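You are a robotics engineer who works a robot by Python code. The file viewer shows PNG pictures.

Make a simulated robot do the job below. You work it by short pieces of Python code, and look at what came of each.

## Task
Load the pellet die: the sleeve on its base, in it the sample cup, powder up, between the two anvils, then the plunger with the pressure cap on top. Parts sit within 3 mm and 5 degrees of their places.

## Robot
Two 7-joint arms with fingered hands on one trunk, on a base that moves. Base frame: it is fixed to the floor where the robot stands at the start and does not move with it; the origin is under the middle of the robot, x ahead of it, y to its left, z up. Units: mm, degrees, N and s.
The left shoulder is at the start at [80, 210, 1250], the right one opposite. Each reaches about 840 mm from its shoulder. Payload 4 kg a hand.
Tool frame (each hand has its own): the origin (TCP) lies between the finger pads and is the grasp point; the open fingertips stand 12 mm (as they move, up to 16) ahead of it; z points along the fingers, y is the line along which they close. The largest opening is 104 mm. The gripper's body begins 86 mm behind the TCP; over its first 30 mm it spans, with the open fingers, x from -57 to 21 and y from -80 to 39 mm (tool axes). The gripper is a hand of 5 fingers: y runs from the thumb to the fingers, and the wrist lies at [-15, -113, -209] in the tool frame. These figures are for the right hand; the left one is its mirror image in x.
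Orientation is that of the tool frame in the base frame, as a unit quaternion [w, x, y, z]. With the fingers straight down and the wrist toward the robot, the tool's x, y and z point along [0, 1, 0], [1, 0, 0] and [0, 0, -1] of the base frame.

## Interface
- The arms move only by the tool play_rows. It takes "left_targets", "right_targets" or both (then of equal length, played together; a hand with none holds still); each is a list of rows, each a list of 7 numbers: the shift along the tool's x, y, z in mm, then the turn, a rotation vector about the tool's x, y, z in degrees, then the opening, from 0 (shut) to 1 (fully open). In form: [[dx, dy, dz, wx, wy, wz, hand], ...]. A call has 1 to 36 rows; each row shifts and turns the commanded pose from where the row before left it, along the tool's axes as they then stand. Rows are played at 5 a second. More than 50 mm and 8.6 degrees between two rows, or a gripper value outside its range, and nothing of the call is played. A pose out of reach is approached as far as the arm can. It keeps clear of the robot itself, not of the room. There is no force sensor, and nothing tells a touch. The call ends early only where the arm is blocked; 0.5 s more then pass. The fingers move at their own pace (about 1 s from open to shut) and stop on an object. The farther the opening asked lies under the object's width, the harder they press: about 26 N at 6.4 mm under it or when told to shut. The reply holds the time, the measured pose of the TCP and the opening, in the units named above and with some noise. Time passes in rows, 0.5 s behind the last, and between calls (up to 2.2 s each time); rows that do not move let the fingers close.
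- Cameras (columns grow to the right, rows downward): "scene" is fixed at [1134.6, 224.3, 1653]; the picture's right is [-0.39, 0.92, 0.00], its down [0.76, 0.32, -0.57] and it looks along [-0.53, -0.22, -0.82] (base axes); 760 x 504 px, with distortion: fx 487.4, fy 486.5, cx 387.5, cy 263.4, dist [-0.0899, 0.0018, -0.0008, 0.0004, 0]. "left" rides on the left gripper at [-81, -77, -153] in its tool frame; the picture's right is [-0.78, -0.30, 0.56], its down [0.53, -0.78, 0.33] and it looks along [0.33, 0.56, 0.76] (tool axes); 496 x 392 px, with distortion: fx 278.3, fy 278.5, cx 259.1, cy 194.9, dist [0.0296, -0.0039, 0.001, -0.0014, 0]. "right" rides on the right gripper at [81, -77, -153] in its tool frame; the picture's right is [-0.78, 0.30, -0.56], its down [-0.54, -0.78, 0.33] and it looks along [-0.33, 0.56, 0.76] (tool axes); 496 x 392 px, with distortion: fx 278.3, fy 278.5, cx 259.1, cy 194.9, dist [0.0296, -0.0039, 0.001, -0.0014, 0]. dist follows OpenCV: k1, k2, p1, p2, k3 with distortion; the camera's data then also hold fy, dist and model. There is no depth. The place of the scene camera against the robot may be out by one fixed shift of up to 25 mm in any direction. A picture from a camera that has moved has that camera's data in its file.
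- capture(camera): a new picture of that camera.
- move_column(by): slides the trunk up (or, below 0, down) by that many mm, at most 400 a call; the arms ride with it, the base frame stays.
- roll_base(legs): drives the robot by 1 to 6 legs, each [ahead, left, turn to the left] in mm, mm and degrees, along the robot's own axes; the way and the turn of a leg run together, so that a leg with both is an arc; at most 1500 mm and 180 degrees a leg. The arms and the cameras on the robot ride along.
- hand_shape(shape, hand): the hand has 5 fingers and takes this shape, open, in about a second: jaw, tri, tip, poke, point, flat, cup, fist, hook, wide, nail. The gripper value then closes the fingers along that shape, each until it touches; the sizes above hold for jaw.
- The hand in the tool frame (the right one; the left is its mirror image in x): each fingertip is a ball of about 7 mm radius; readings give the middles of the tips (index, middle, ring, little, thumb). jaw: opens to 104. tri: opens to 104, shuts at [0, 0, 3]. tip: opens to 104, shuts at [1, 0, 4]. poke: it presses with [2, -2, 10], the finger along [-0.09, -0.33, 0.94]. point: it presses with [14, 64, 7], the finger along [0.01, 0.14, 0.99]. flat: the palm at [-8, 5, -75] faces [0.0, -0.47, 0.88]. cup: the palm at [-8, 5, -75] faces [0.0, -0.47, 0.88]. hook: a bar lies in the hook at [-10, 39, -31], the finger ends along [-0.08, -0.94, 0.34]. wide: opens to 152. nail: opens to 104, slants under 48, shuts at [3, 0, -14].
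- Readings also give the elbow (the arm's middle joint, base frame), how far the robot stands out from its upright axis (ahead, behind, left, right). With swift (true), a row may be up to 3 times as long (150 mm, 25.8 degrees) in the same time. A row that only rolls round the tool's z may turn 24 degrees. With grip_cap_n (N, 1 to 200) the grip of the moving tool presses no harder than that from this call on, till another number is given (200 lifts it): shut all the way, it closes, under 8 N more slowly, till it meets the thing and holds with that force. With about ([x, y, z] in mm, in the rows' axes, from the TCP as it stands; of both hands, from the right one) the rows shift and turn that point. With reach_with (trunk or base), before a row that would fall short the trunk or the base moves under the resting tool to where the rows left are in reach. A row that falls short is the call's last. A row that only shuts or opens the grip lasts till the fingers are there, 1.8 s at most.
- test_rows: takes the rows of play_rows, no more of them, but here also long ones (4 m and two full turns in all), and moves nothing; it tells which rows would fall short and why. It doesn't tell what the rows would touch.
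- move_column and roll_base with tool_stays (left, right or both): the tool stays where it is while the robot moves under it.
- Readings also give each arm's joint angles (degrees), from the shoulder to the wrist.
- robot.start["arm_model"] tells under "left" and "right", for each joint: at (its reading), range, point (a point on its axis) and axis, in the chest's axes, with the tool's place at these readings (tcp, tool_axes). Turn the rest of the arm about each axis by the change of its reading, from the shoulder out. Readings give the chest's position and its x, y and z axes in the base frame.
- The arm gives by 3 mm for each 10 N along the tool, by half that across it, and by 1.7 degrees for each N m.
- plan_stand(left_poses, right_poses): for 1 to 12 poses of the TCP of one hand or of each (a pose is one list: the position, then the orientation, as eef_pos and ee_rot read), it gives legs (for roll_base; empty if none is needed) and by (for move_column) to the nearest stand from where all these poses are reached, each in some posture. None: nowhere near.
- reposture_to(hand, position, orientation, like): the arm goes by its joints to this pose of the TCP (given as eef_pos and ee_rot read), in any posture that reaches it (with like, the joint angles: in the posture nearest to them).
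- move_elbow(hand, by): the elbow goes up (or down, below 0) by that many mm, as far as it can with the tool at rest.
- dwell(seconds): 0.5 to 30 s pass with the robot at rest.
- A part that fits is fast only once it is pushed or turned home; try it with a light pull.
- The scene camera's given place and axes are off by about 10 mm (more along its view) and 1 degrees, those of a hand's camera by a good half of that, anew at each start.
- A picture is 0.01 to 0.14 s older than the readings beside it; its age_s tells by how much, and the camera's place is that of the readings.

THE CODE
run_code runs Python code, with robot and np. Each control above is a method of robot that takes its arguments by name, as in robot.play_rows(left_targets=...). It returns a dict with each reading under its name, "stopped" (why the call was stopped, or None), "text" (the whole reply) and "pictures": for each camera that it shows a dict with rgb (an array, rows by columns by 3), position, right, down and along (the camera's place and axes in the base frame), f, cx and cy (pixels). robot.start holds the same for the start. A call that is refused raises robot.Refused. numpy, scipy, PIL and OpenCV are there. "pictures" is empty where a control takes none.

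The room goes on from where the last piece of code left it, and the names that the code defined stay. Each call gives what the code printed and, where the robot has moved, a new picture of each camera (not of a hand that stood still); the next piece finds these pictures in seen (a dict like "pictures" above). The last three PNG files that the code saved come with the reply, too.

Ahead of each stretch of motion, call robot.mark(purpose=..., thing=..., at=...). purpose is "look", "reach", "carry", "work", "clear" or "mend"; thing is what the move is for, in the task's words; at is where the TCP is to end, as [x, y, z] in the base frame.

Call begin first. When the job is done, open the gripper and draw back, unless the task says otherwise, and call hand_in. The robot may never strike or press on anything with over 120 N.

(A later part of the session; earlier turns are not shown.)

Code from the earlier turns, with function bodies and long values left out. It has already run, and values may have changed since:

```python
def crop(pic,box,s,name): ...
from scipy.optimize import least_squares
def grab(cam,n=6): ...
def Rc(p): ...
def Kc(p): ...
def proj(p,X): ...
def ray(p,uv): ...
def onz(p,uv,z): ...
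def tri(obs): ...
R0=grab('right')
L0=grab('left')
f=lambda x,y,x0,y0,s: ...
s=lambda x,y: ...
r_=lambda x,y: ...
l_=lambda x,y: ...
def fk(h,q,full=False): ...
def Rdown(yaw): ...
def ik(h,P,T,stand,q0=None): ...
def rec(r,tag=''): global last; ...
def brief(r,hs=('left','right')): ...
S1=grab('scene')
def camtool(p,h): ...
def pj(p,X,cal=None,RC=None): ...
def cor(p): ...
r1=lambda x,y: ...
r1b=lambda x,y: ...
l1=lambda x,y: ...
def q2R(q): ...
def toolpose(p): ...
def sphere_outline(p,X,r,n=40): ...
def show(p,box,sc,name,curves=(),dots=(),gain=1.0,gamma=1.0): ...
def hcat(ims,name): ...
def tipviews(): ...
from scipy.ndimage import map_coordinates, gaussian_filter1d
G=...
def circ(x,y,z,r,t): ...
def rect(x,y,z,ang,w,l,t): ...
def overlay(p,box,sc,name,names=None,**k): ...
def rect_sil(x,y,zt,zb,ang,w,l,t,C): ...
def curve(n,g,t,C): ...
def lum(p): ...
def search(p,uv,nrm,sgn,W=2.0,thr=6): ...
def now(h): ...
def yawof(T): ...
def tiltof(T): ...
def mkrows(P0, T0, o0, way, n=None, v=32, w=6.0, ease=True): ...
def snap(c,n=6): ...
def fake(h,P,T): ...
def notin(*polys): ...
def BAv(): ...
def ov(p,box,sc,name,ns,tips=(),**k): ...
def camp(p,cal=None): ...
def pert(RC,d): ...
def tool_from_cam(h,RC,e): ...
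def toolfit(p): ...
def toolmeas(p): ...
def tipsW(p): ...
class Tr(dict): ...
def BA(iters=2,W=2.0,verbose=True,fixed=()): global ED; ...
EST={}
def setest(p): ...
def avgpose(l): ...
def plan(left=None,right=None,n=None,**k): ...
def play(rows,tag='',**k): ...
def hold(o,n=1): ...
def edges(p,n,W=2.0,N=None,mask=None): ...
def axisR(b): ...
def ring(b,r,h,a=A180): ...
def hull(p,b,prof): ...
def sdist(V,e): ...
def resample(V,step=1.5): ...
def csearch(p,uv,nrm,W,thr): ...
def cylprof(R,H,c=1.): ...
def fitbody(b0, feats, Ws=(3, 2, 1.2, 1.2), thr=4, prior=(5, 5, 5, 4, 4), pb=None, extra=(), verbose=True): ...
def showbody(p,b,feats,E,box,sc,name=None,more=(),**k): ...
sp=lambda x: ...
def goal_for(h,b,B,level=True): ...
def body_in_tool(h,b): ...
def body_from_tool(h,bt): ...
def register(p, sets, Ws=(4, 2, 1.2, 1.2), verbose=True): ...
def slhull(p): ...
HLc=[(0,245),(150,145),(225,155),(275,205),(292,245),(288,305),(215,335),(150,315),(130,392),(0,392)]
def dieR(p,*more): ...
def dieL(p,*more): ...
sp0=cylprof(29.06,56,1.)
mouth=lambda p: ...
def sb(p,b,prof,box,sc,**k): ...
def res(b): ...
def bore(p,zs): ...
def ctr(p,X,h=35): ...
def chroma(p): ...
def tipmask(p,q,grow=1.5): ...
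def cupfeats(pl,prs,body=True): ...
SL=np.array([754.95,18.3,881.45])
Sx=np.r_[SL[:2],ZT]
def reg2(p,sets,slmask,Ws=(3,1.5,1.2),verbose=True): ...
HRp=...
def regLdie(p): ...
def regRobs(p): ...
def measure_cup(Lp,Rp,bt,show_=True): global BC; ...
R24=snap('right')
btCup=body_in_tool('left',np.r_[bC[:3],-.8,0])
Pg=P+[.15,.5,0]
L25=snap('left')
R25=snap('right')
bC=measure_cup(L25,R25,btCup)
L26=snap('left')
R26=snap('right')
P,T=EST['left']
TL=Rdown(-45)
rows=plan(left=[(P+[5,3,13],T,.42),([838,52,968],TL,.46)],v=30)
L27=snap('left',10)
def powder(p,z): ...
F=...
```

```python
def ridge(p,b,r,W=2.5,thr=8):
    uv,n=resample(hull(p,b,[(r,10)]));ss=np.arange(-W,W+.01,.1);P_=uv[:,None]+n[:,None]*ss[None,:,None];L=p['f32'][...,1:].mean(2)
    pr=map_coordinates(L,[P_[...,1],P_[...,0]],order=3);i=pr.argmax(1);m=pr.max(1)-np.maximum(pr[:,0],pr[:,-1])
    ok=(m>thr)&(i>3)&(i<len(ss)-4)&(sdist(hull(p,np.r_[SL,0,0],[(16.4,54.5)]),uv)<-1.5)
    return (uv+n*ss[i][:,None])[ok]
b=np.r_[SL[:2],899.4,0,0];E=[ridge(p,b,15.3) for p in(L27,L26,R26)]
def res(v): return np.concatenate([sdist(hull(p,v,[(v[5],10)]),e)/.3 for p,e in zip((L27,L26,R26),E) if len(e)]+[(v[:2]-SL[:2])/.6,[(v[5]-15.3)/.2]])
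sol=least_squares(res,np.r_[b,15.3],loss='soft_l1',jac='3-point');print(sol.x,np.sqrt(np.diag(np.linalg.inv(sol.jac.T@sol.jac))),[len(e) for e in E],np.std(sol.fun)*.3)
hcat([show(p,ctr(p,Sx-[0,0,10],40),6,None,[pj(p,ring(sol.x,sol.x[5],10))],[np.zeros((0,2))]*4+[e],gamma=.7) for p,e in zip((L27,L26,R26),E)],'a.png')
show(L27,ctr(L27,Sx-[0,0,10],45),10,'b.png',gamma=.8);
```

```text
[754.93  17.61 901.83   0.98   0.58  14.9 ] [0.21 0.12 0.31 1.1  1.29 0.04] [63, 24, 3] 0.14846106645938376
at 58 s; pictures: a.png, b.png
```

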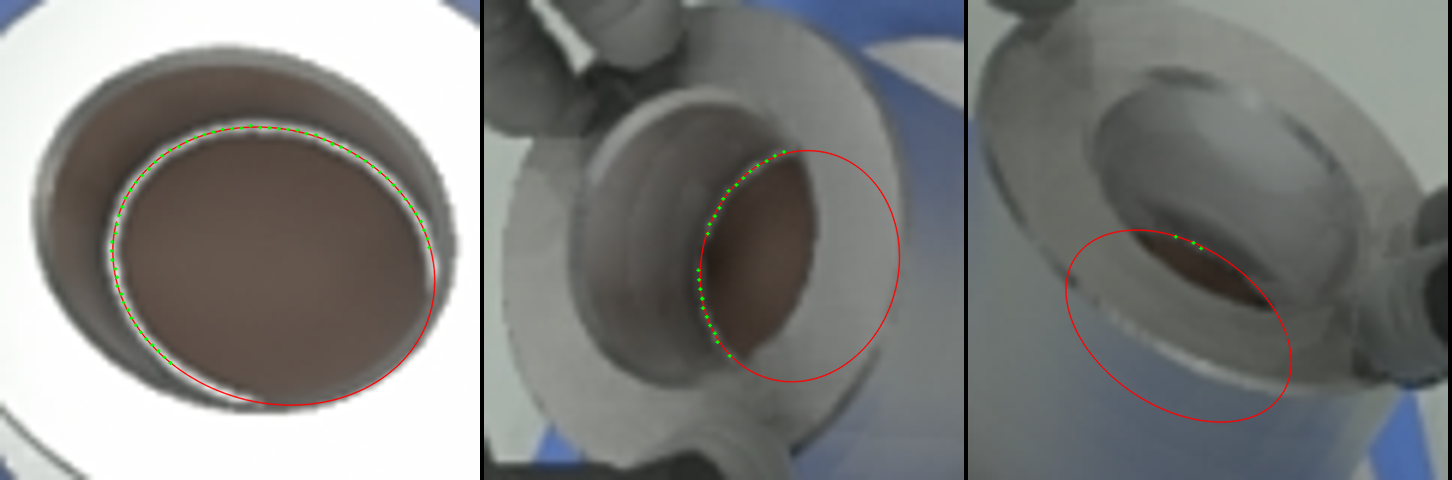

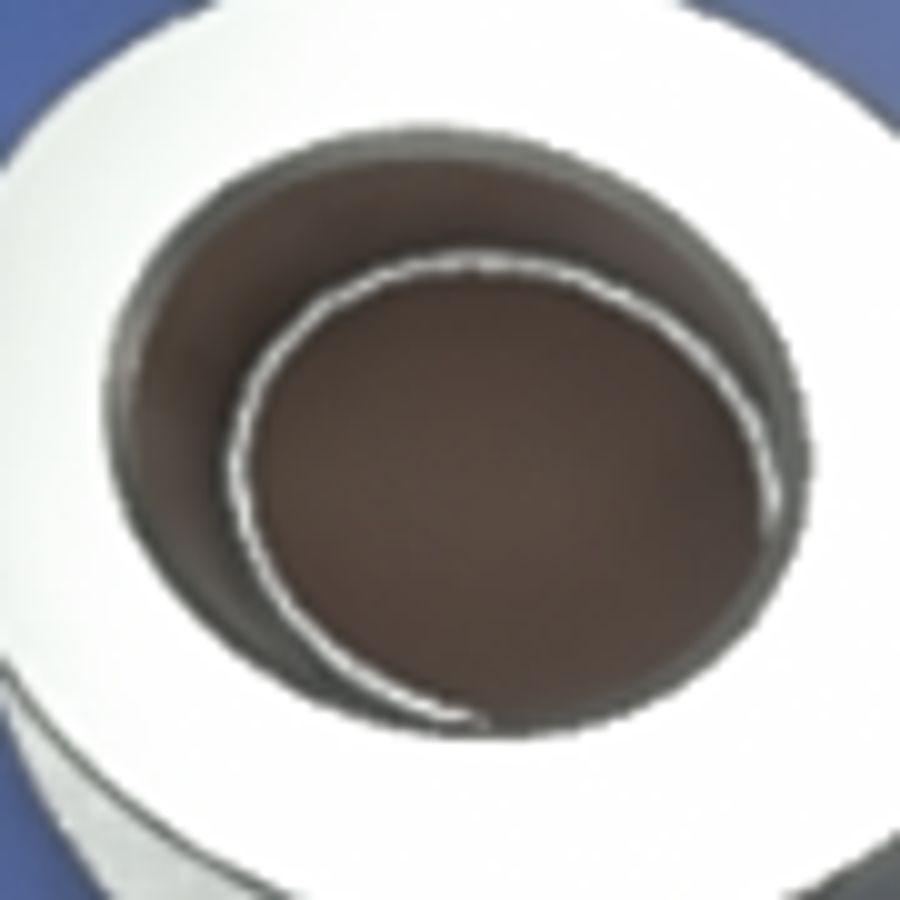

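```python
ga=np.array([G['lx'],G['ly'],G['az']+2.2])-TL@[-.5,1.4,0]
rows=plan(left=[([930,98,945],TL,.46),(ga+[0,0,24],TL,.46)],v=30)
t=robot.test_rows(**rows)['text'];print(t)
if 'every row is in reach' in t:
    r=play(rows,'to-anvil2b')
    L28=snap('left')
    register(L28,[(['mat'],notin(HLc)),(['anvL'],None)])
    ov(L28,(0,0,496,392),2,'c.png',['mat','anvL'],gamma=.8)
bb=np.r_[G['bx'],G['by'],881.45,0,0]
hcat([show(p,ctr(p,[G['bx'],G['by'],885],h),int(480/2/h),None,[pj(p,ring(bb,15.8,0)),pj(p,ring(bb,15.8,6.5)),pj(p,ring(bb,14.4,8))]) for p,h in((L0,20),(R0,16),(S1,15))],'a.png')
```

```text
every row is in reach
left fingertips at the last pose, as now bent (base frame): [[992.0, 96.0, 895.0], [1005.0, 109.0, 895.0], [989.0, 147.0, 955.0], [996.0, 156.0, 961.0], [953.0, 147.0, 896.0]]
left [976.63 123.87 898.09] yaw -44.86 tilt [-0.14 -0.07] open 46.8 
  tips [[-10.0, 31.0, 4.1], [8.8, 31.3, 4.1], [0.1, -31.4, 3.1]] q [12.3, 53.4, -29.2, 47.3, 46.0, -66.5, -39.6] elbow [611.6, 268.2, 1057.1]
t 59.7 stopped None
left fit [976.06 124.06 897.89] yaw -44.88 [-0.12 -0.04] n [('mat', 41), ('anvL', 39)] rms 0.27
at 60 s; pictures: scene, left, c.png, a.png
```

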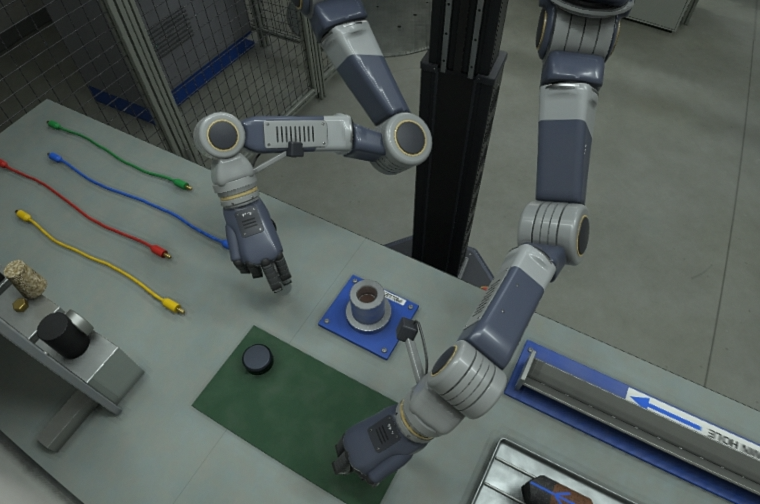

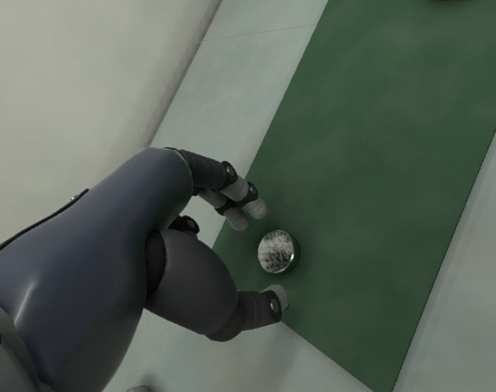

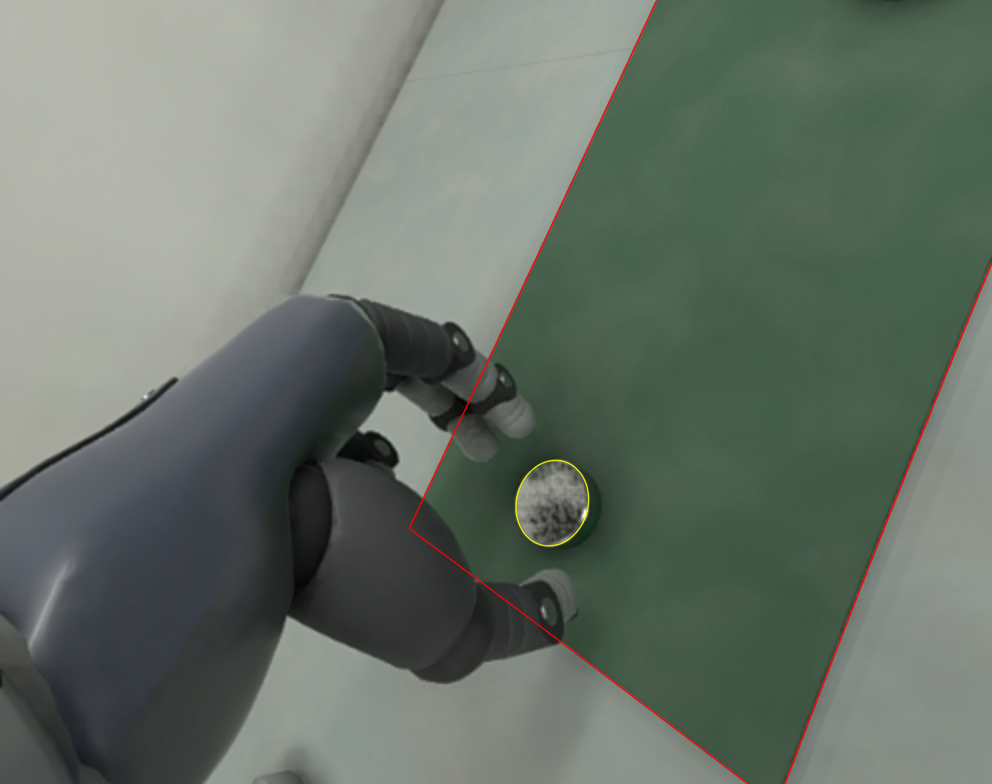

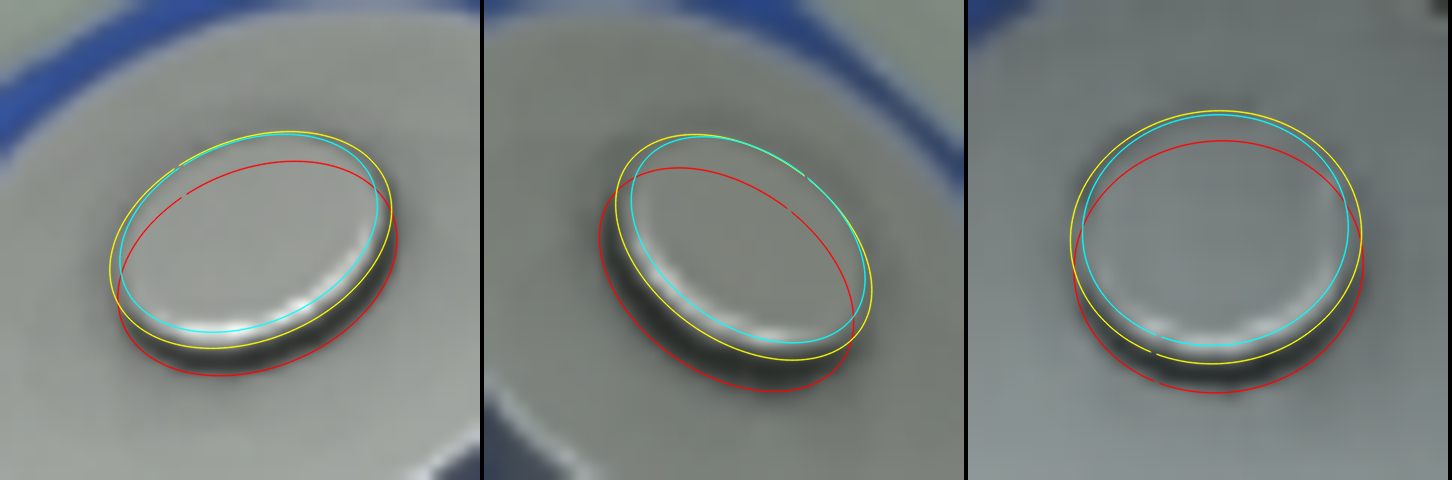

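```python
ga=np.array([G['lx'],G['ly'],G['az']+2.8])-TL@[-.5,1.2,0]
robot.mark(purpose='reach',thing='second anvil',at=ga.round(1).tolist())
r=play(plan(left=[(ga+[0,0,8],TL,.44),(ga,TL,.42)],n=5),'anvil2-down');print(ga)
L29=snap('left')
register(L29,[(['mat'],notin(HLc)),(['anvL'],None)]);P,T=EST['left']
d=T.T@([G['lx'],G['ly'],G['az']]-P);print('anvil top in tool',d)
ov(L29,(190,160,350,330),6,'c.png',['mat','anvL'],tips=(L29,),gamma=.8);
```

```text
left [979.06 122.45 878.08] yaw -44.79 tilt [-0.08 -0.17] open 43.9 
  tips [[-9.3, 29.4, 4.0], [8.8, 28.4, 4.1], [0.5, -29.8, 2.6]] q [11.2, 53.0, -28.9, 43.8, 46.4, -63.3, -41.6] elbow [612.8, 264.7, 1053.3]
t 61.2 stopped None
[978.72 121.9  876.59]
left fit [978.95 121.83 877.45] yaw -44.86 [-0.06 -0.09] n [('mat', 36), ('anvL', 37)] rms 0.24
anvil top in tool [-0.62  0.98  3.66]
at 61 s; pictures: scene, left, c.png
```

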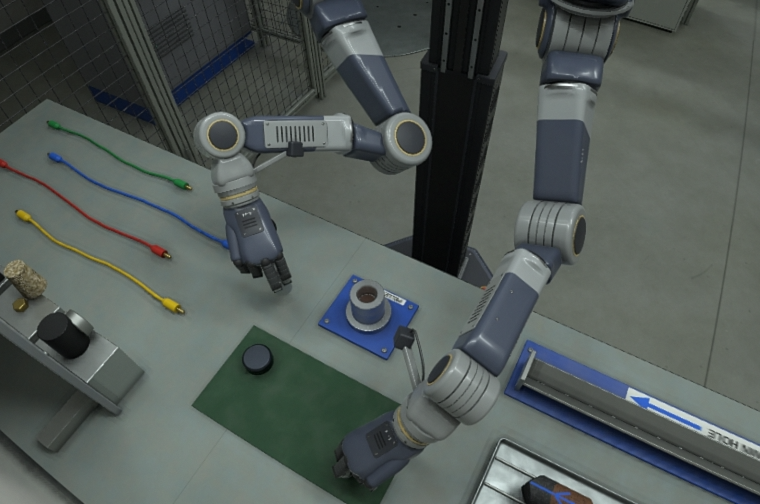

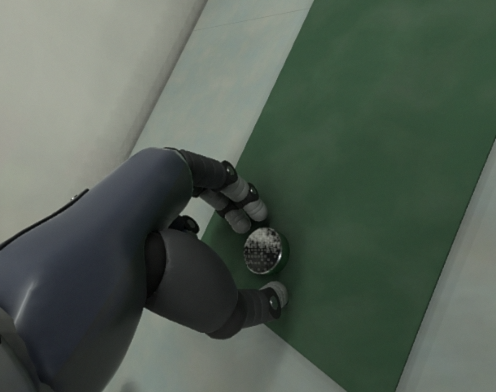

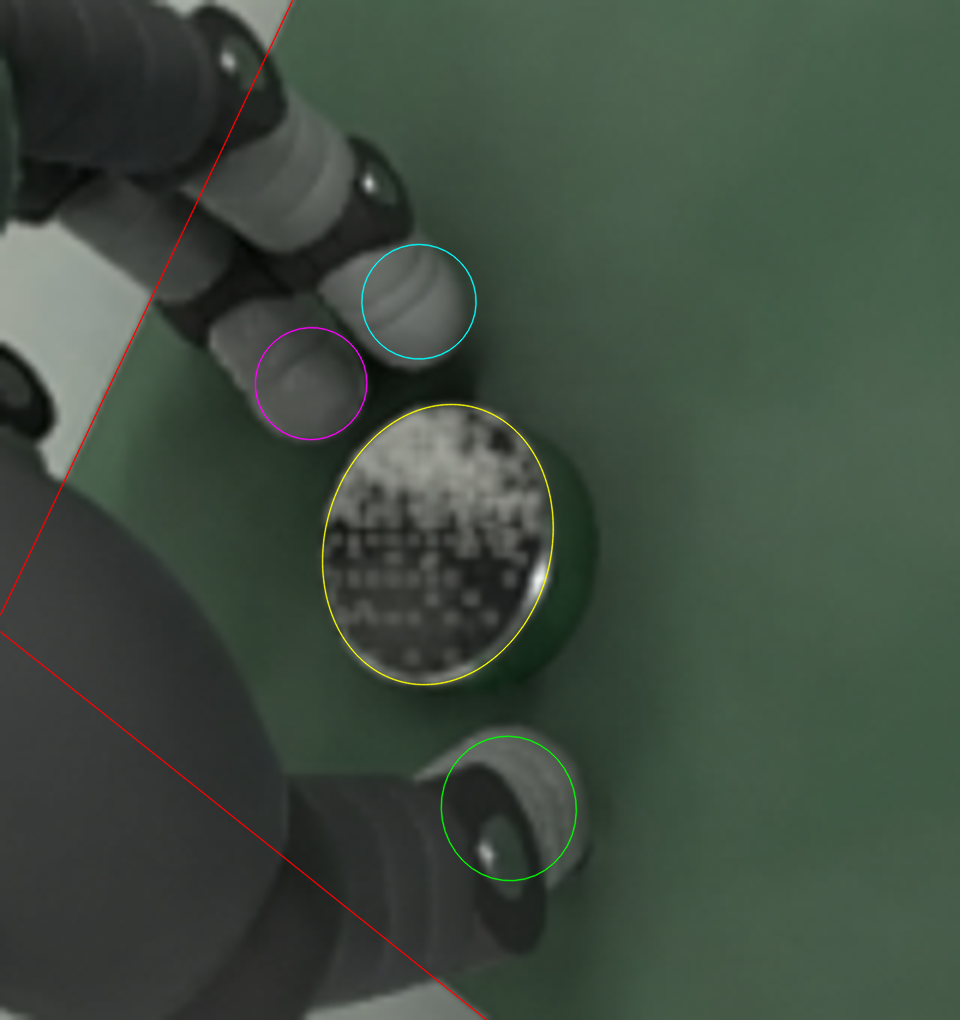

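```python
rows={'left_targets':[[0,0,1.2,0,0,0,.37]]+hold(.33)+hold(0.)}
r=play(rows,'anvil2-grip',grip_cap_n=12)
L30=snap('left');register(L30,[(['mat'],notin(HLc))]);P,T=EST['left']
btA=(T.T@(np.array([G['lx'],G['ly'],G['mz']])-P),T.T@[0,0,1.]);print(btA)
robot.mark(purpose='carry',thing='second anvil',at=[754,20,958])
r=play(plan(left=[(P+[0,0,16],T,0)],n=3),'anvil2-lift')
L31=snap('left');register(L31,[(['mat'],notin(HLc))])
aprof=cylprof(16,12,.6);mk=tipmask(L31,L31,.8)
F=[(L31,aprof,mk)]
bA,E=fitbody(body_from_tool('left',btA),F,prior=(1,1,.7,2,2),Ws=(2,1,1),thr=3);print(body_in_tool('left',bA))
showbody(L31,bA,F,E,(210,190,320,310),8,'c.png',gamma=.7);
```

```text
left [979.09 122.17 876.76] yaw -44.84 tilt [-0.14 -0.11] open 27.9 
  tips [[-9.0, 21.2, 4.0], [9.1, 17.0, 3.9], [0.1, -23.7, 2.9]] q [11.1, 53.0, -28.9, 43.4, 46.4, -63.1, -41.8] elbow [612.8, 264.7, 1053.3]
t 62.7 stopped None
left fit [979.68 121.79 876.4 ] yaw -44.84 [-0.13 -0.11] n [('mat', 37)] rms 0.16
(array([-1.1 ,  0.41, 14.55]), array([-0.,  0., -1.]))
left [977.93 121.7  892.35] yaw -44.80 tilt [-0.08 -0.1 ] open 24.5 
  tips [[-8.5, 17.8, 4.0], [9.2, 15.1, 3.3], [0.8, -21.8, 2.7]] q [12.2, 53.8, -30.7, 45.7, 47.1, -64.9, -39.7] elbow [610.9, 268.1, 1059.4]
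t 63.8 stopped None
left fit [978.74 121.97 891.58] yaw -44.80 [-0.04 -0.09] n [('mat', 41)] rms 0.20
body [978.15 121.53 875.1   -0.    -0.29] sd [0.83 0.34 1.25 1.94 1.89] [(37, -0.01, 0.29)]
(array([-0.74, -0.14, 16.48]), array([-0., -0., -1.]))
at 64 s; pictures: scene, left, c.png
```

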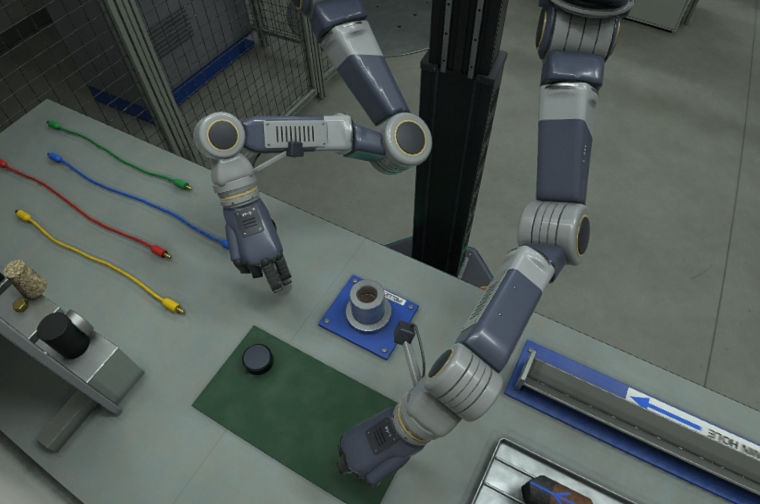

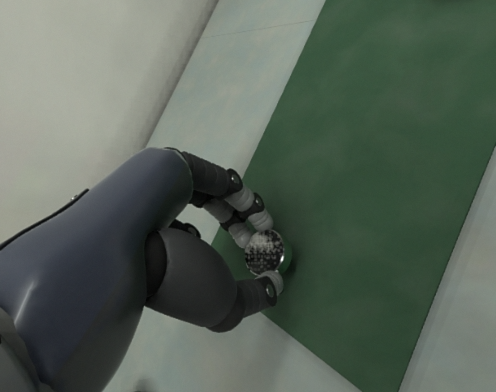

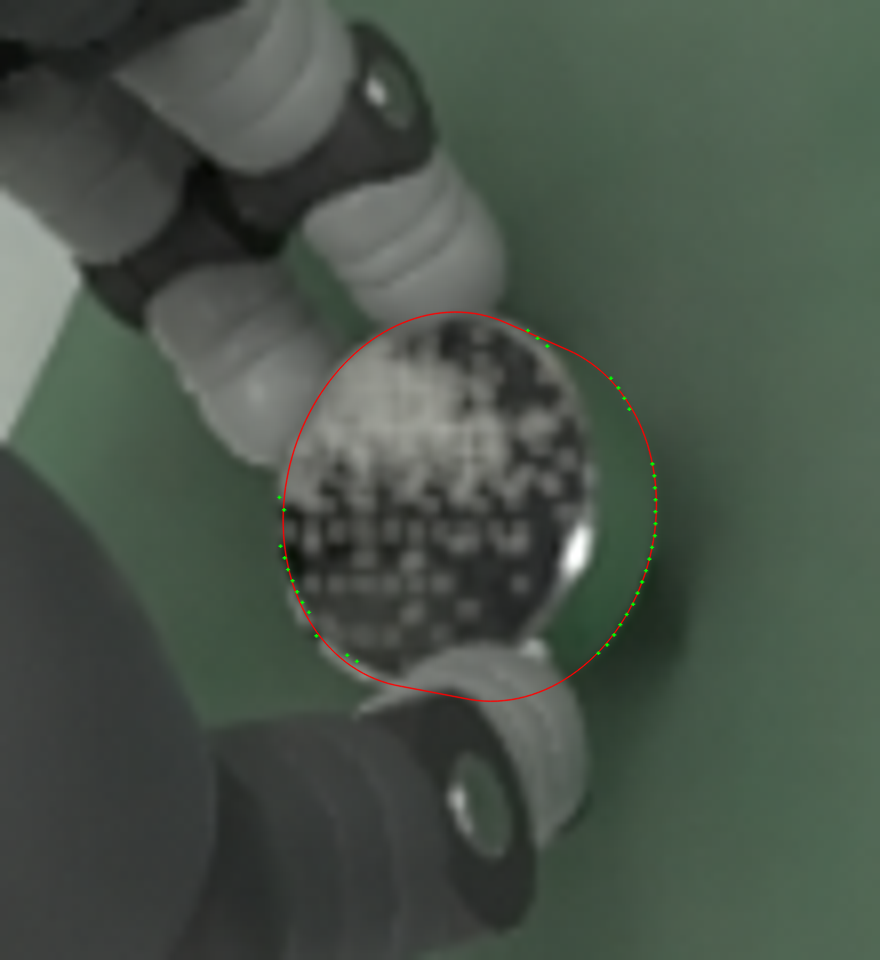

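```python
r=rec(robot.dwell(seconds=1.0),'dwell');print(r['left_opening'],r['left_fingertips'])
L32=snap('left');R32=snap('right');register(L32,[(['mat'],notin(HLc))])
F=[(L32,aprof,tipmask(L32,L32,.8))]
b2,E=fitbody(body_from_tool('left',btA),F,prior=(1,1,.7,2,2),Ws=(2,1,1),thr=3);print(body_in_tool('left',b2))
hcat([show(p,(230,205,305,305),6,None,gamma=.7) for p in(L30,L31,L32)],'a.png')
print(pj(R32,b2[:3]));show(R32,ctr(R32,b2[:3],30),12,'b.png');
```

```text
23.7 [[-8.5, 17.8, 4.0], [9.2, 15.1, 3.3], [24.7, -4.5, -65.4], [36.6, -4.8, -71.0], [0.8, -21.8, 2.7]]
left fit [978.29 121.53 891.4 ] yaw -44.82 [-0.08 -0.11] n [('mat', 40)] rms 0.20
body [977.73 121.38 874.8    0.01  -0.61] sd [0.85 0.32 1.26 1.93 2.54] [(34, -0.02, 0.25)]
(array([-0.51, -0.33, 16.6 ]), array([-0.01, -0.01, -1.  ]))
[[276.99  51.76]]
at 65 s; pictures: scene, a.png, b.png
```

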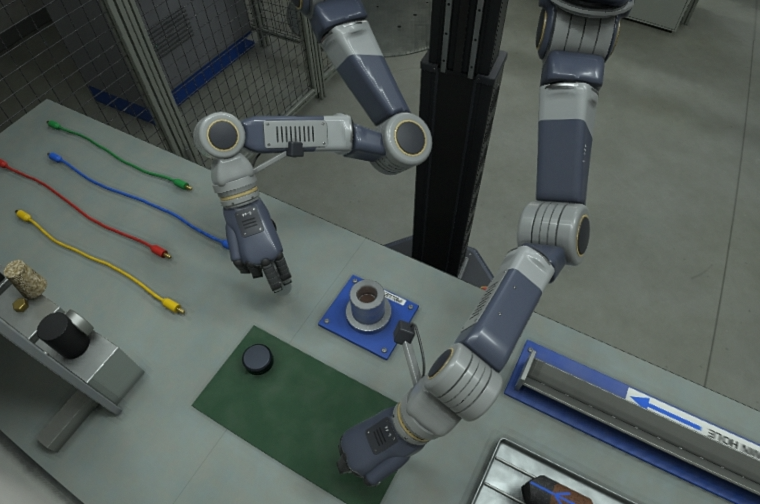

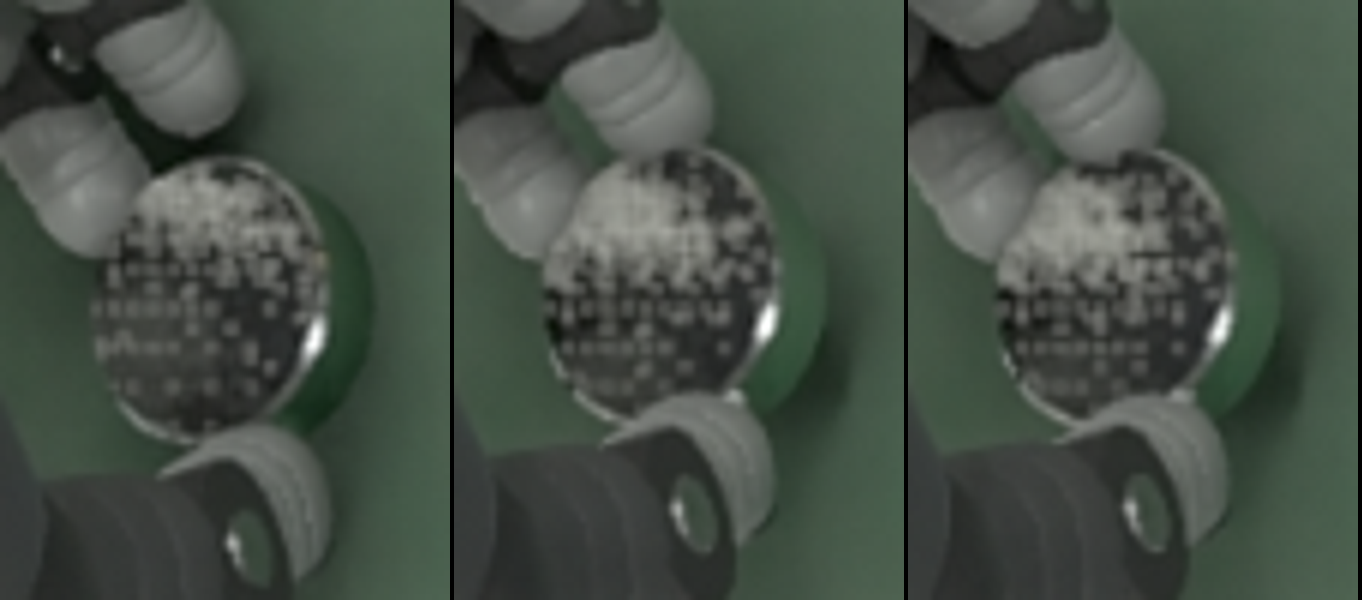

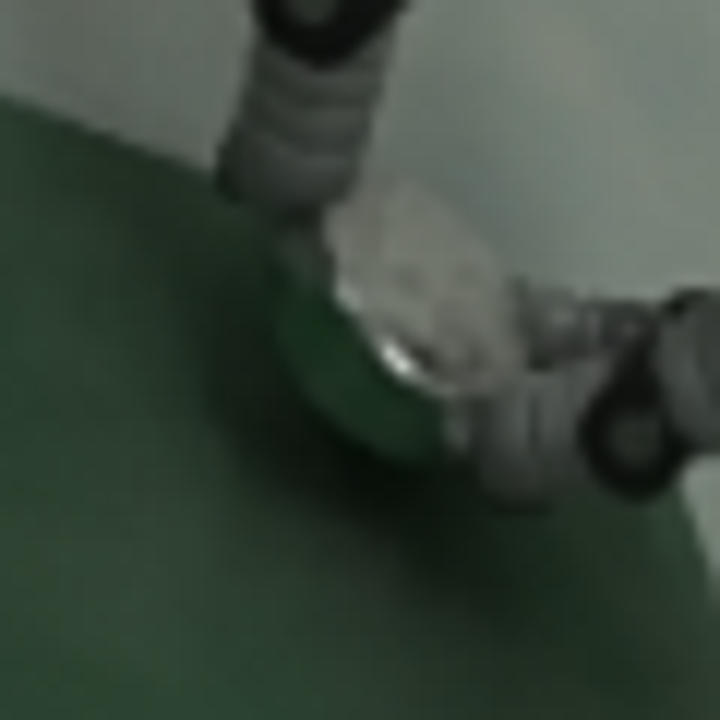

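```python
r=rec(robot.dwell(seconds=1.5),'dwell');print(r['left_opening'],r['left_fingertips'])
L33=snap('left',10);R33=snap('right',10);register(L33,[(['mat'],notin(HLc))])
def edgeshift(p,q,b):
    # outline shift between two pictures of the same hand camera
    uv,n=resample(hull(q,b,aprof),1.);mk=tipmask(q,q,1.)(uv)
    e1,o1=csearch(p,uv,n,1.8,3);e2,o2=csearch(q,uv,n,1.8,3);ok=o1&o2&mk;d=((e2-e1)*n).sum(1)[ok]
    s_=least_squares(lambda v:n[ok]@v-d,[0,0],loss='soft_l1',f_scale=.15);return s_.x,ok.sum()
b3=body_from_tool('left',(np.array([-.6,-.3,16.5]),np.array([0,0,-1.])))
print(edgeshift(L31,L33,b3),edgeshift(L32,L33,b3))
R33['RC']=R26['RC'];register(R33,[(['mat','plate','disc','label'],notin(HRp,slhull(R33),[(245,0),(330,0),(330,70),(262,70)]))]);setest(L33)
F=[(L33,aprof,tipmask(L33,L33,.8)),(R33,aprof,tipmask(R33,L33,.8))]
b2,E=fitbody(b3,F,prior=(2,2,2,2,2),Ws=(2,1,1),thr=3);print(body_in_tool('left',b2))
hcat([showbody(L33,b2,F,E,(230,205,305,305),6,None,gamma=.7),showbody(R33,b2,F,E,ctr(R33,b2[:3],25),12,None,gamma=.7,more=[sphere_outline(R33,x,7) for x in tipsW(L33)[[0,1,4]]])],'a.png')
```

```text
22.9 [[-8.5, 17.8, 4.0], [9.2, 15.1, 3.3], [25.3, -3.7, -64.8], [36.6, -4.8, -71.0], [1.7, -21.9, 2.8]]
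left fit [978.31 121.51 891.47] yaw -44.81 [-0.08 -0.12] n [('mat', 40)] rms 0.20
(array([0.03, 0.31]), np.int64(56)) (array([ 0.07, -0.06]), np.int64(56))
right fit [ 779.68 -136.39  951.8 ] yaw 44.88 [0.34 0.36] n [('mat', 45), ('plate', 49), ('disc', 46), ('label', 48)] rms 0.15
body [976.13 121.45 877.32  -0.25   0.55] sd [0.44 0.31 0.43 1.64 1.84] [(38, -0.01, 0.3), (20, -0.03, 0.19)]
(array([-1.59, -1.54, 14.15]), array([ 0.01,  0.01, -1.  ]))
at 66 s; pictures: scene, a.png
```

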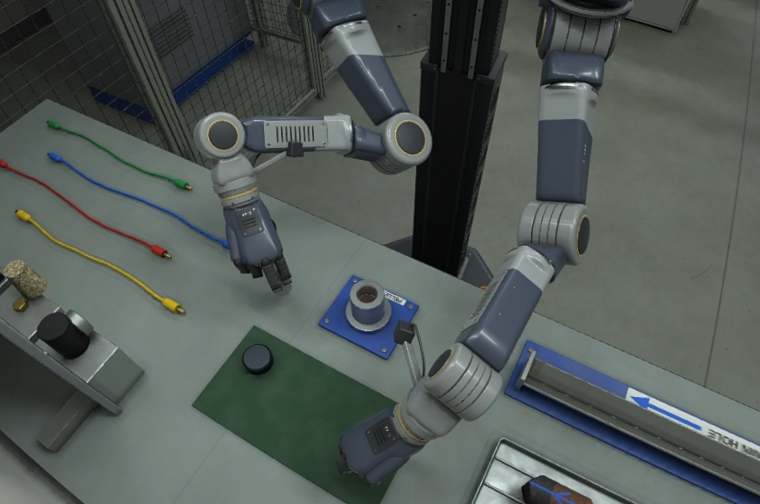

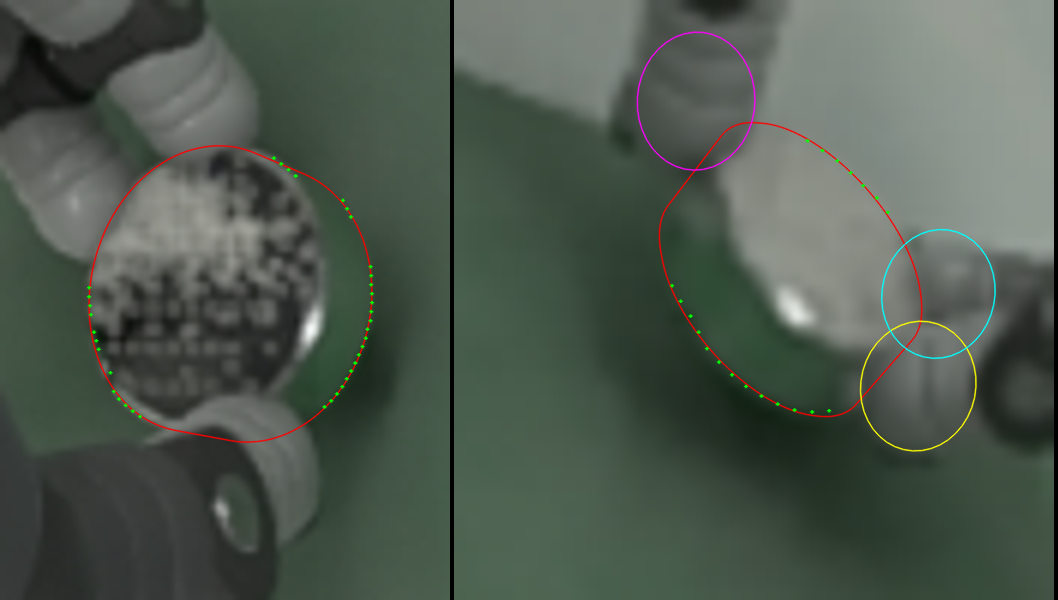

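```python
btA=(np.array([-1.5,-1.4,14.4]),btA[1]);bA=body_from_tool('left',btA)
Pg,Tg=goal_for('left',bA,Sx+[0,0,5]);P,T=EST['left'];print(Pg)
rows=plan(left=[(P+[-25,-8,35],Tg,0),([860,68,964],Tg,0),(Pg+[16,8,10],Tg,0),(Pg,Tg,0)],v=25)
t=robot.test_rows(**rows)['text'];print(len(rows['left_targets']),t)
def measure_anvil(Lp,Rp,bt):
    regLdie(Lp);regRobs(Rp);b0=body_from_tool('left',bt)
    F=[(p,aprof,tipmask(p,Lp,.8)) for p in(Lp,Rp)]
    b,E=fitbody(b0,F,prior=(.7,.7,.7,1,1),Ws=(1.5,1,1),thr=3)
    print('predicted',b0[:3]-Sx,b0[3:],'\nmeasured ',b[:3]-Sx,b[3:],body_in_tool('left',b))
    ims=[]
    for i,p in enumerate((Lp,Rp)):
        V=[hull(p,b,aprof),hull(p,np.r_[SL,0,0],sp0)]
        ims.append(show(p,ctr(p,Sx-[0,0,4],50),7,None,[np.vstack([v,v[:1]]) for v in V]+mouth(p),[p['es']]+[np.zeros((0,2))]*3+[E[i]],gamma=.8))
    hcat(ims,'a.png');return b
if 'every row is in reach' in t:
    robot.mark(purpose='carry',thing='second anvil',at=(Pg-[0,0,7]).round(1).tolist())
    r=play(rows,'anvil2-over')
    L34=snap('left');R34=snap('right');R34['RC']=R33['RC']
    bA=measure_anvil(L34,R34,btA)
```

```text
[756.97  18.41 956.85]
14 every row is in reach
left fingertips at the last pose, as now bent (base frame): [[764.0, 0.0, 954.0], [775.0, 14.0, 954.0], [772.0, 40.0, 1023.0], [780.0, 49.0, 1029.0], [743.0, 35.0, 955.0]]
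left [756.63  18.67 958.26] yaw -44.80 tilt [-0.16 -0.18] open 22.8 
  tips [[-8.5, 17.8, 4.0], [9.2, 15.1, 3.3], [1.7, -21.9, 2.8]] q [15.2, 27.2, -42.0, 107.6, 26.8, -89.2, -6.2] elbow [501.1, 256.9, 978.2]
t 69.5 stopped None
left fit [757.13  18.63 958.33] yaw -44.78 [-0.05 -0.2 ] sleeve pts 118 bias -0.04 sd 0.23
right fit [ 779.24 -136.39  951.58] yaw 44.85 [0.34 0.25] sleeve pts 119 bias -0.10 sd 0.30
body [754.87  18.43 944.04  -0.01   0.94] sd [0.22 0.19 0.22 0.75 1.06] [(48, -0.0, 0.3), (53, -0.0, 0.14)]
predicted [0.18 0.24 6.47] [ 0.08 -0.09] 
measured  [-0.08  0.13  6.59] [-0.01  0.94] (array([-1.76, -1.51, 14.28]), array([ 0.01,  0.01, -1.  ]))
at 69 s; pictures: scene, left, a.png
```

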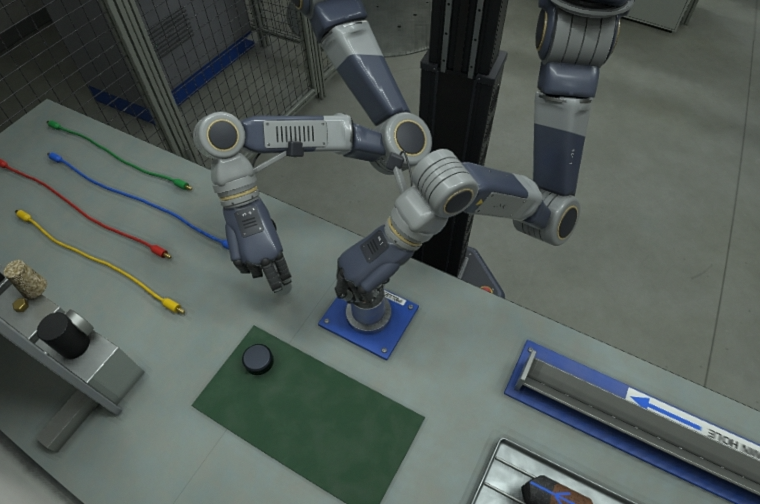

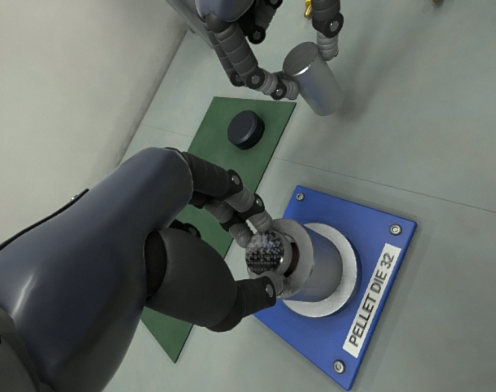

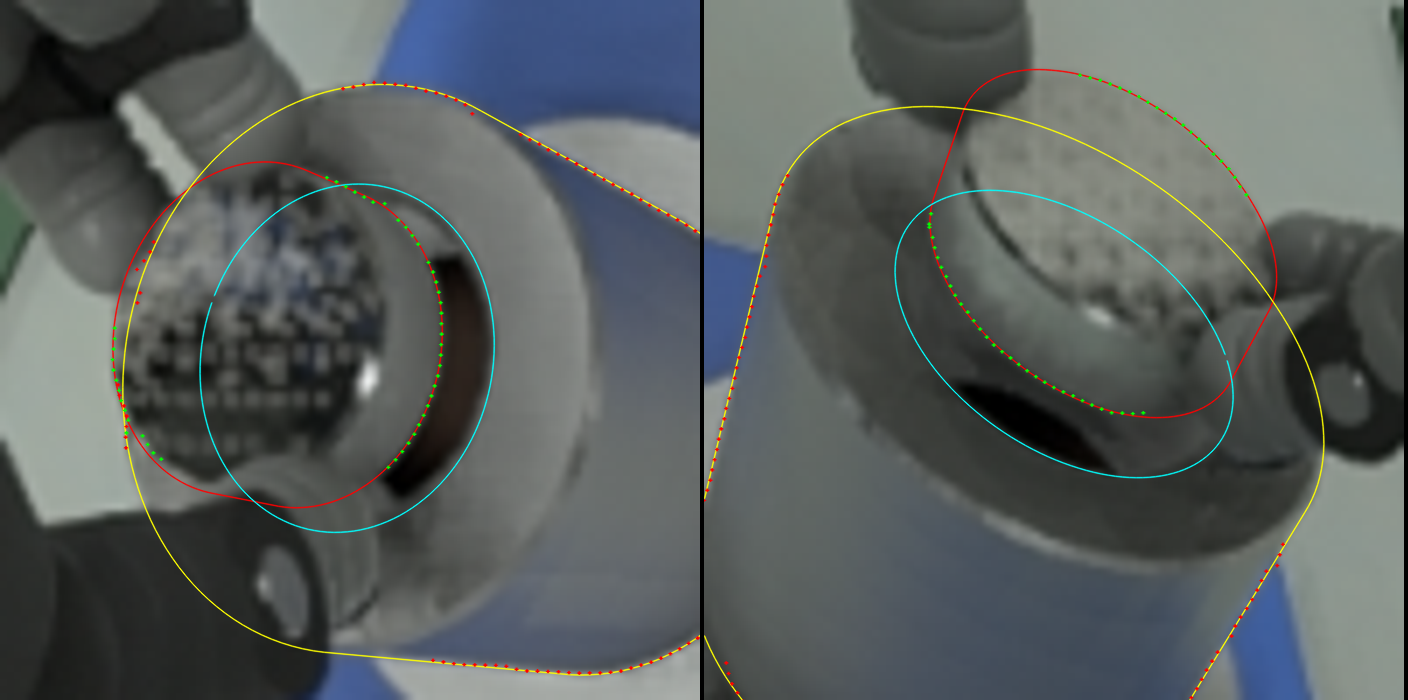

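```python
b=bA.copy();b[3:5]=[0,.4];btA=body_in_tool('left',b)
Pg,Tg=goal_for('left',b,Sx+[0,0,-1.1],level=False)
rows=plan(left=[(Pg,Tg,0)],n=4);rows['left_targets']+=hold(0.,1)
r=play(rows,'anvil2-low',grip_cap_n=5);print(Pg)
L35=snap('left');R35=snap('right');R35['RC']=R34['RC']
bA=measure_anvil(L35,R35,btA)
```

```text
left [757.03  18.3  950.14] yaw -44.79 tilt [-0.09 -0.12] open 24.0 
  tips [[-8.5, 17.8, 4.0], [9.2, 15.1, 3.3], [0.1, -22.3, 2.9]] q [15.4, 26.1, -42.3, 106.9, 26.2, -87.9, -7.0] elbow [497.8, 253.2, 974.7]
t 70.9 stopped None
[757.21  18.5  950.63]
left fit [757.41  17.94 950.28] yaw -44.80 [-0.03 -0.1 ] sleeve pts 115 bias -0.01 sd 0.21
right fit [ 779.45 -136.33  951.55] yaw 44.86 [0.32 0.25] sleeve pts 120 bias -0.11 sd 0.30
body [753.53  16.46 938.3   -1.5    0.69] sd [0.22 0.18 0.25 1.13 1.03] [(42, -0.01, 0.36), (53, -0.09, 0.34)]
predicted [ 0.17 -0.56 -1.45] [0.02 0.5 ] 
measured  [-1.42 -1.84  0.85] [-1.5   0.69] (array([-3.79, -1.73, 11.98]), array([ 0.03, -0.01, -1.  ]))
at 71 s; pictures: scene, left, a.png
```

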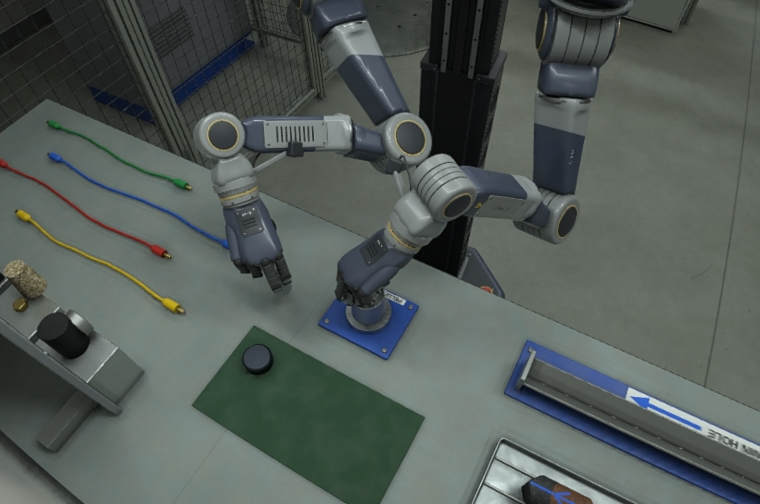

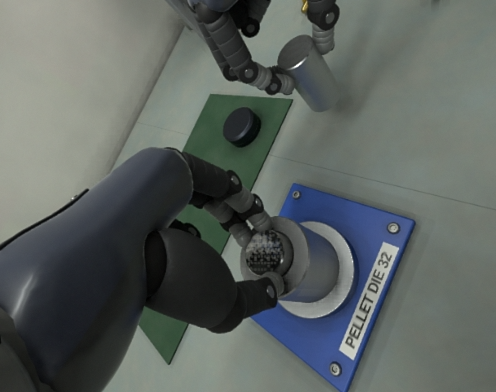

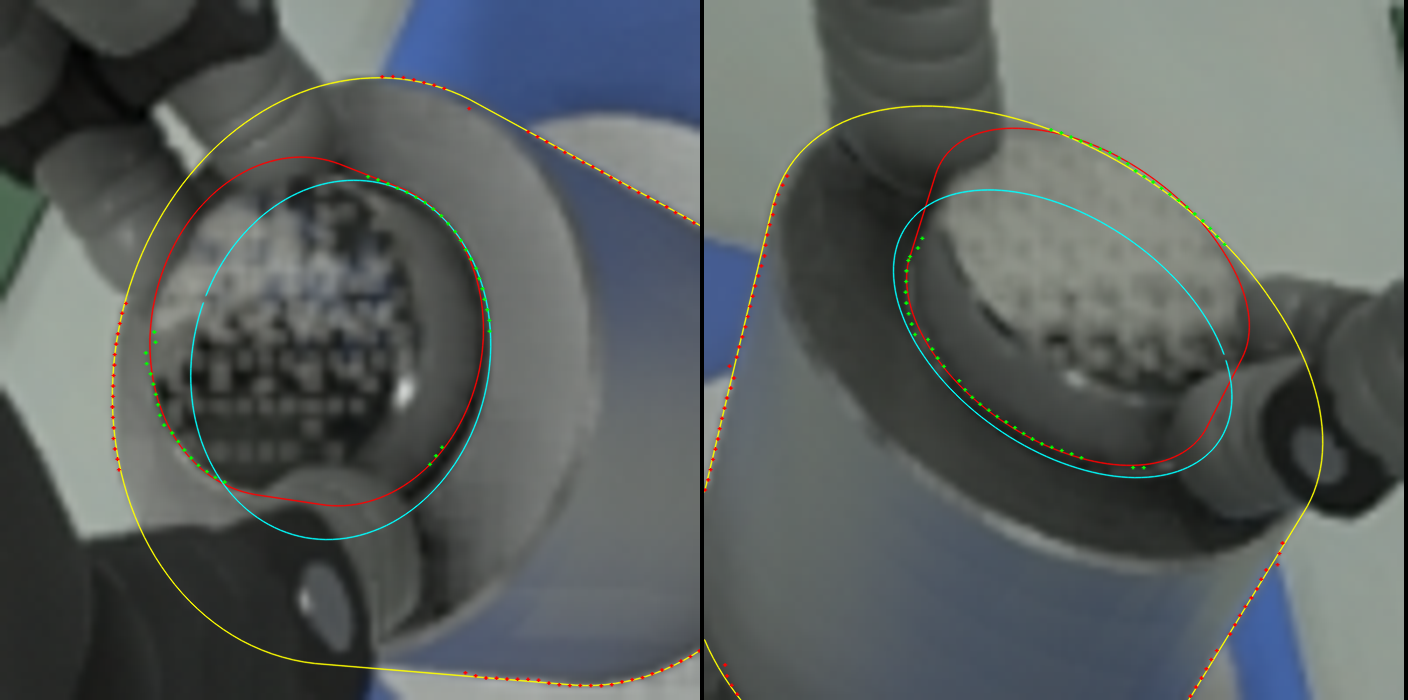

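```python
def topov(p,b,box,sc): return show(p,box,sc,None,[pj(p,ring(b,15.4,12)),pj(p,ring(b,16,11.4))],gamma=.7)
setest(L34);b34=body_from_tool('left',btA);setest(L35);b35=body_from_tool('left',btA)
bx=(235,218,297,285)
hcat([topov(L34,b34,bx,10),topov(L35,b35,bx,10)],'a.png')
hcat([topov(R34,b34,ctr(R34,b34[:3]+[0,0,8],32),10),topov(R35,b35,ctr(R35,b35[:3]+[0,0,8],32),10)],'b.png')
print(b35[:3]-Sx)
```

```text
[ 0.17 -0.56 -1.45]
at 71 s; pictures: a.png, b.png
```

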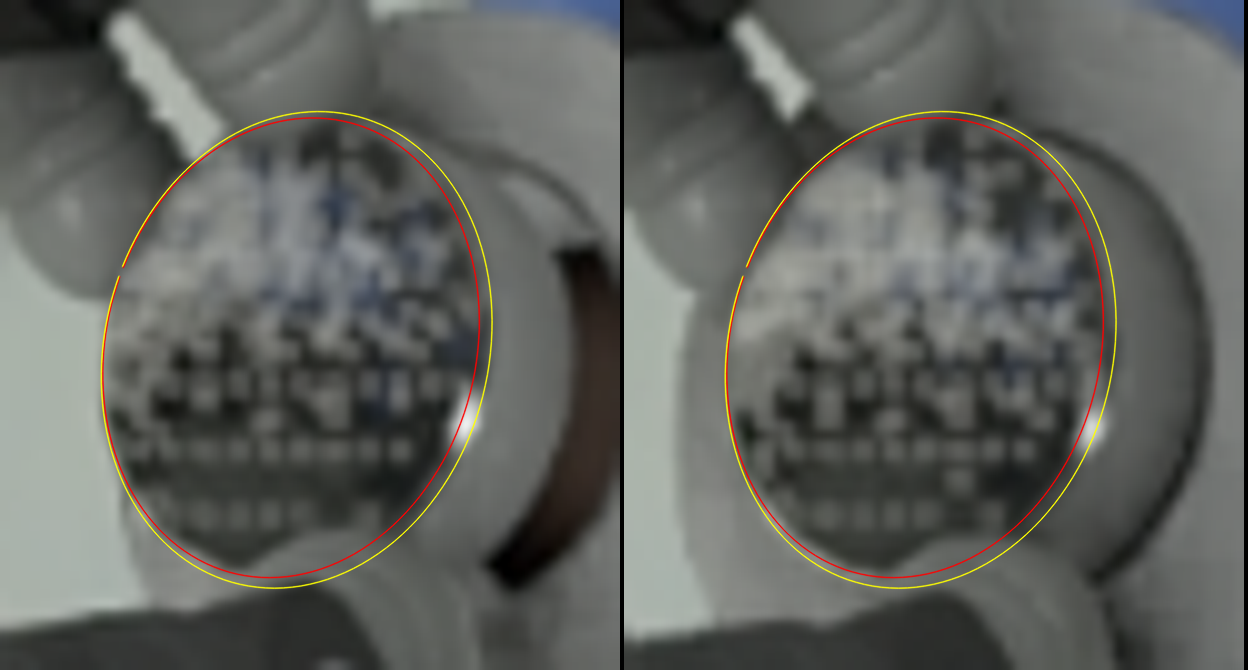

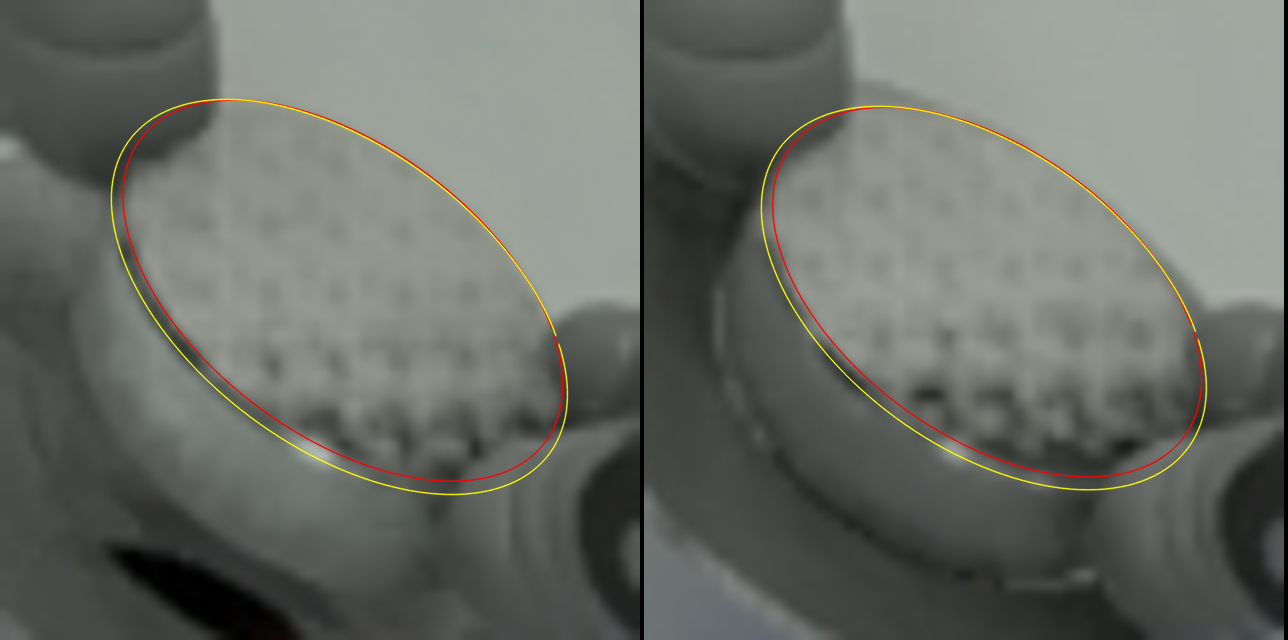

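```python
P,T=EST['left']
robot.mark(purpose='clear',thing='second anvil',at=P.round(1).tolist())
rows=plan(left=[(P+[0,.25,0],T,0)],n=1);rows['left_targets']+=hold(.40)
r=play(rows,'anvil2-release')
L36=snap('left');R36=snap('right');R36['RC']=R35['RC'];regLdie(L36);regRobs(R36)
def atop(p,z): return [pj(p,ring(np.r_[SL[:2],0,0,0],15.4,z))]
hcat([show(p,ctr(p,Sx-[0,0,8],50),7,None,mouth(p)+atop(p,923.5),gamma=.8) for p in(L36,R36)],'b.png')
```

```text
left [756.99  18.29 950.49] yaw -44.79 tilt [-0.09 -0.12] open 39.7 
  tips [[-8.8, 28.0, 4.2], [8.7, 28.5, 3.6], [0.5, -29.1, 3.3]] q [15.4, 26.2, -42.3, 106.9, 26.2, -88.0, -7.0] elbow [497.8, 253.2, 974.7]
t 72.6 stopped None
left fit [757.41  17.9  950.52] yaw -44.81 [-0.02 -0.15] sleeve pts 116 bias 0.01 sd 0.26
right fit [ 779.43 -136.32  951.52] yaw 44.86 [0.33 0.26] sleeve pts 118 bias -0.10 sd 0.33
at 73 s; pictures: scene, left, b.png
```

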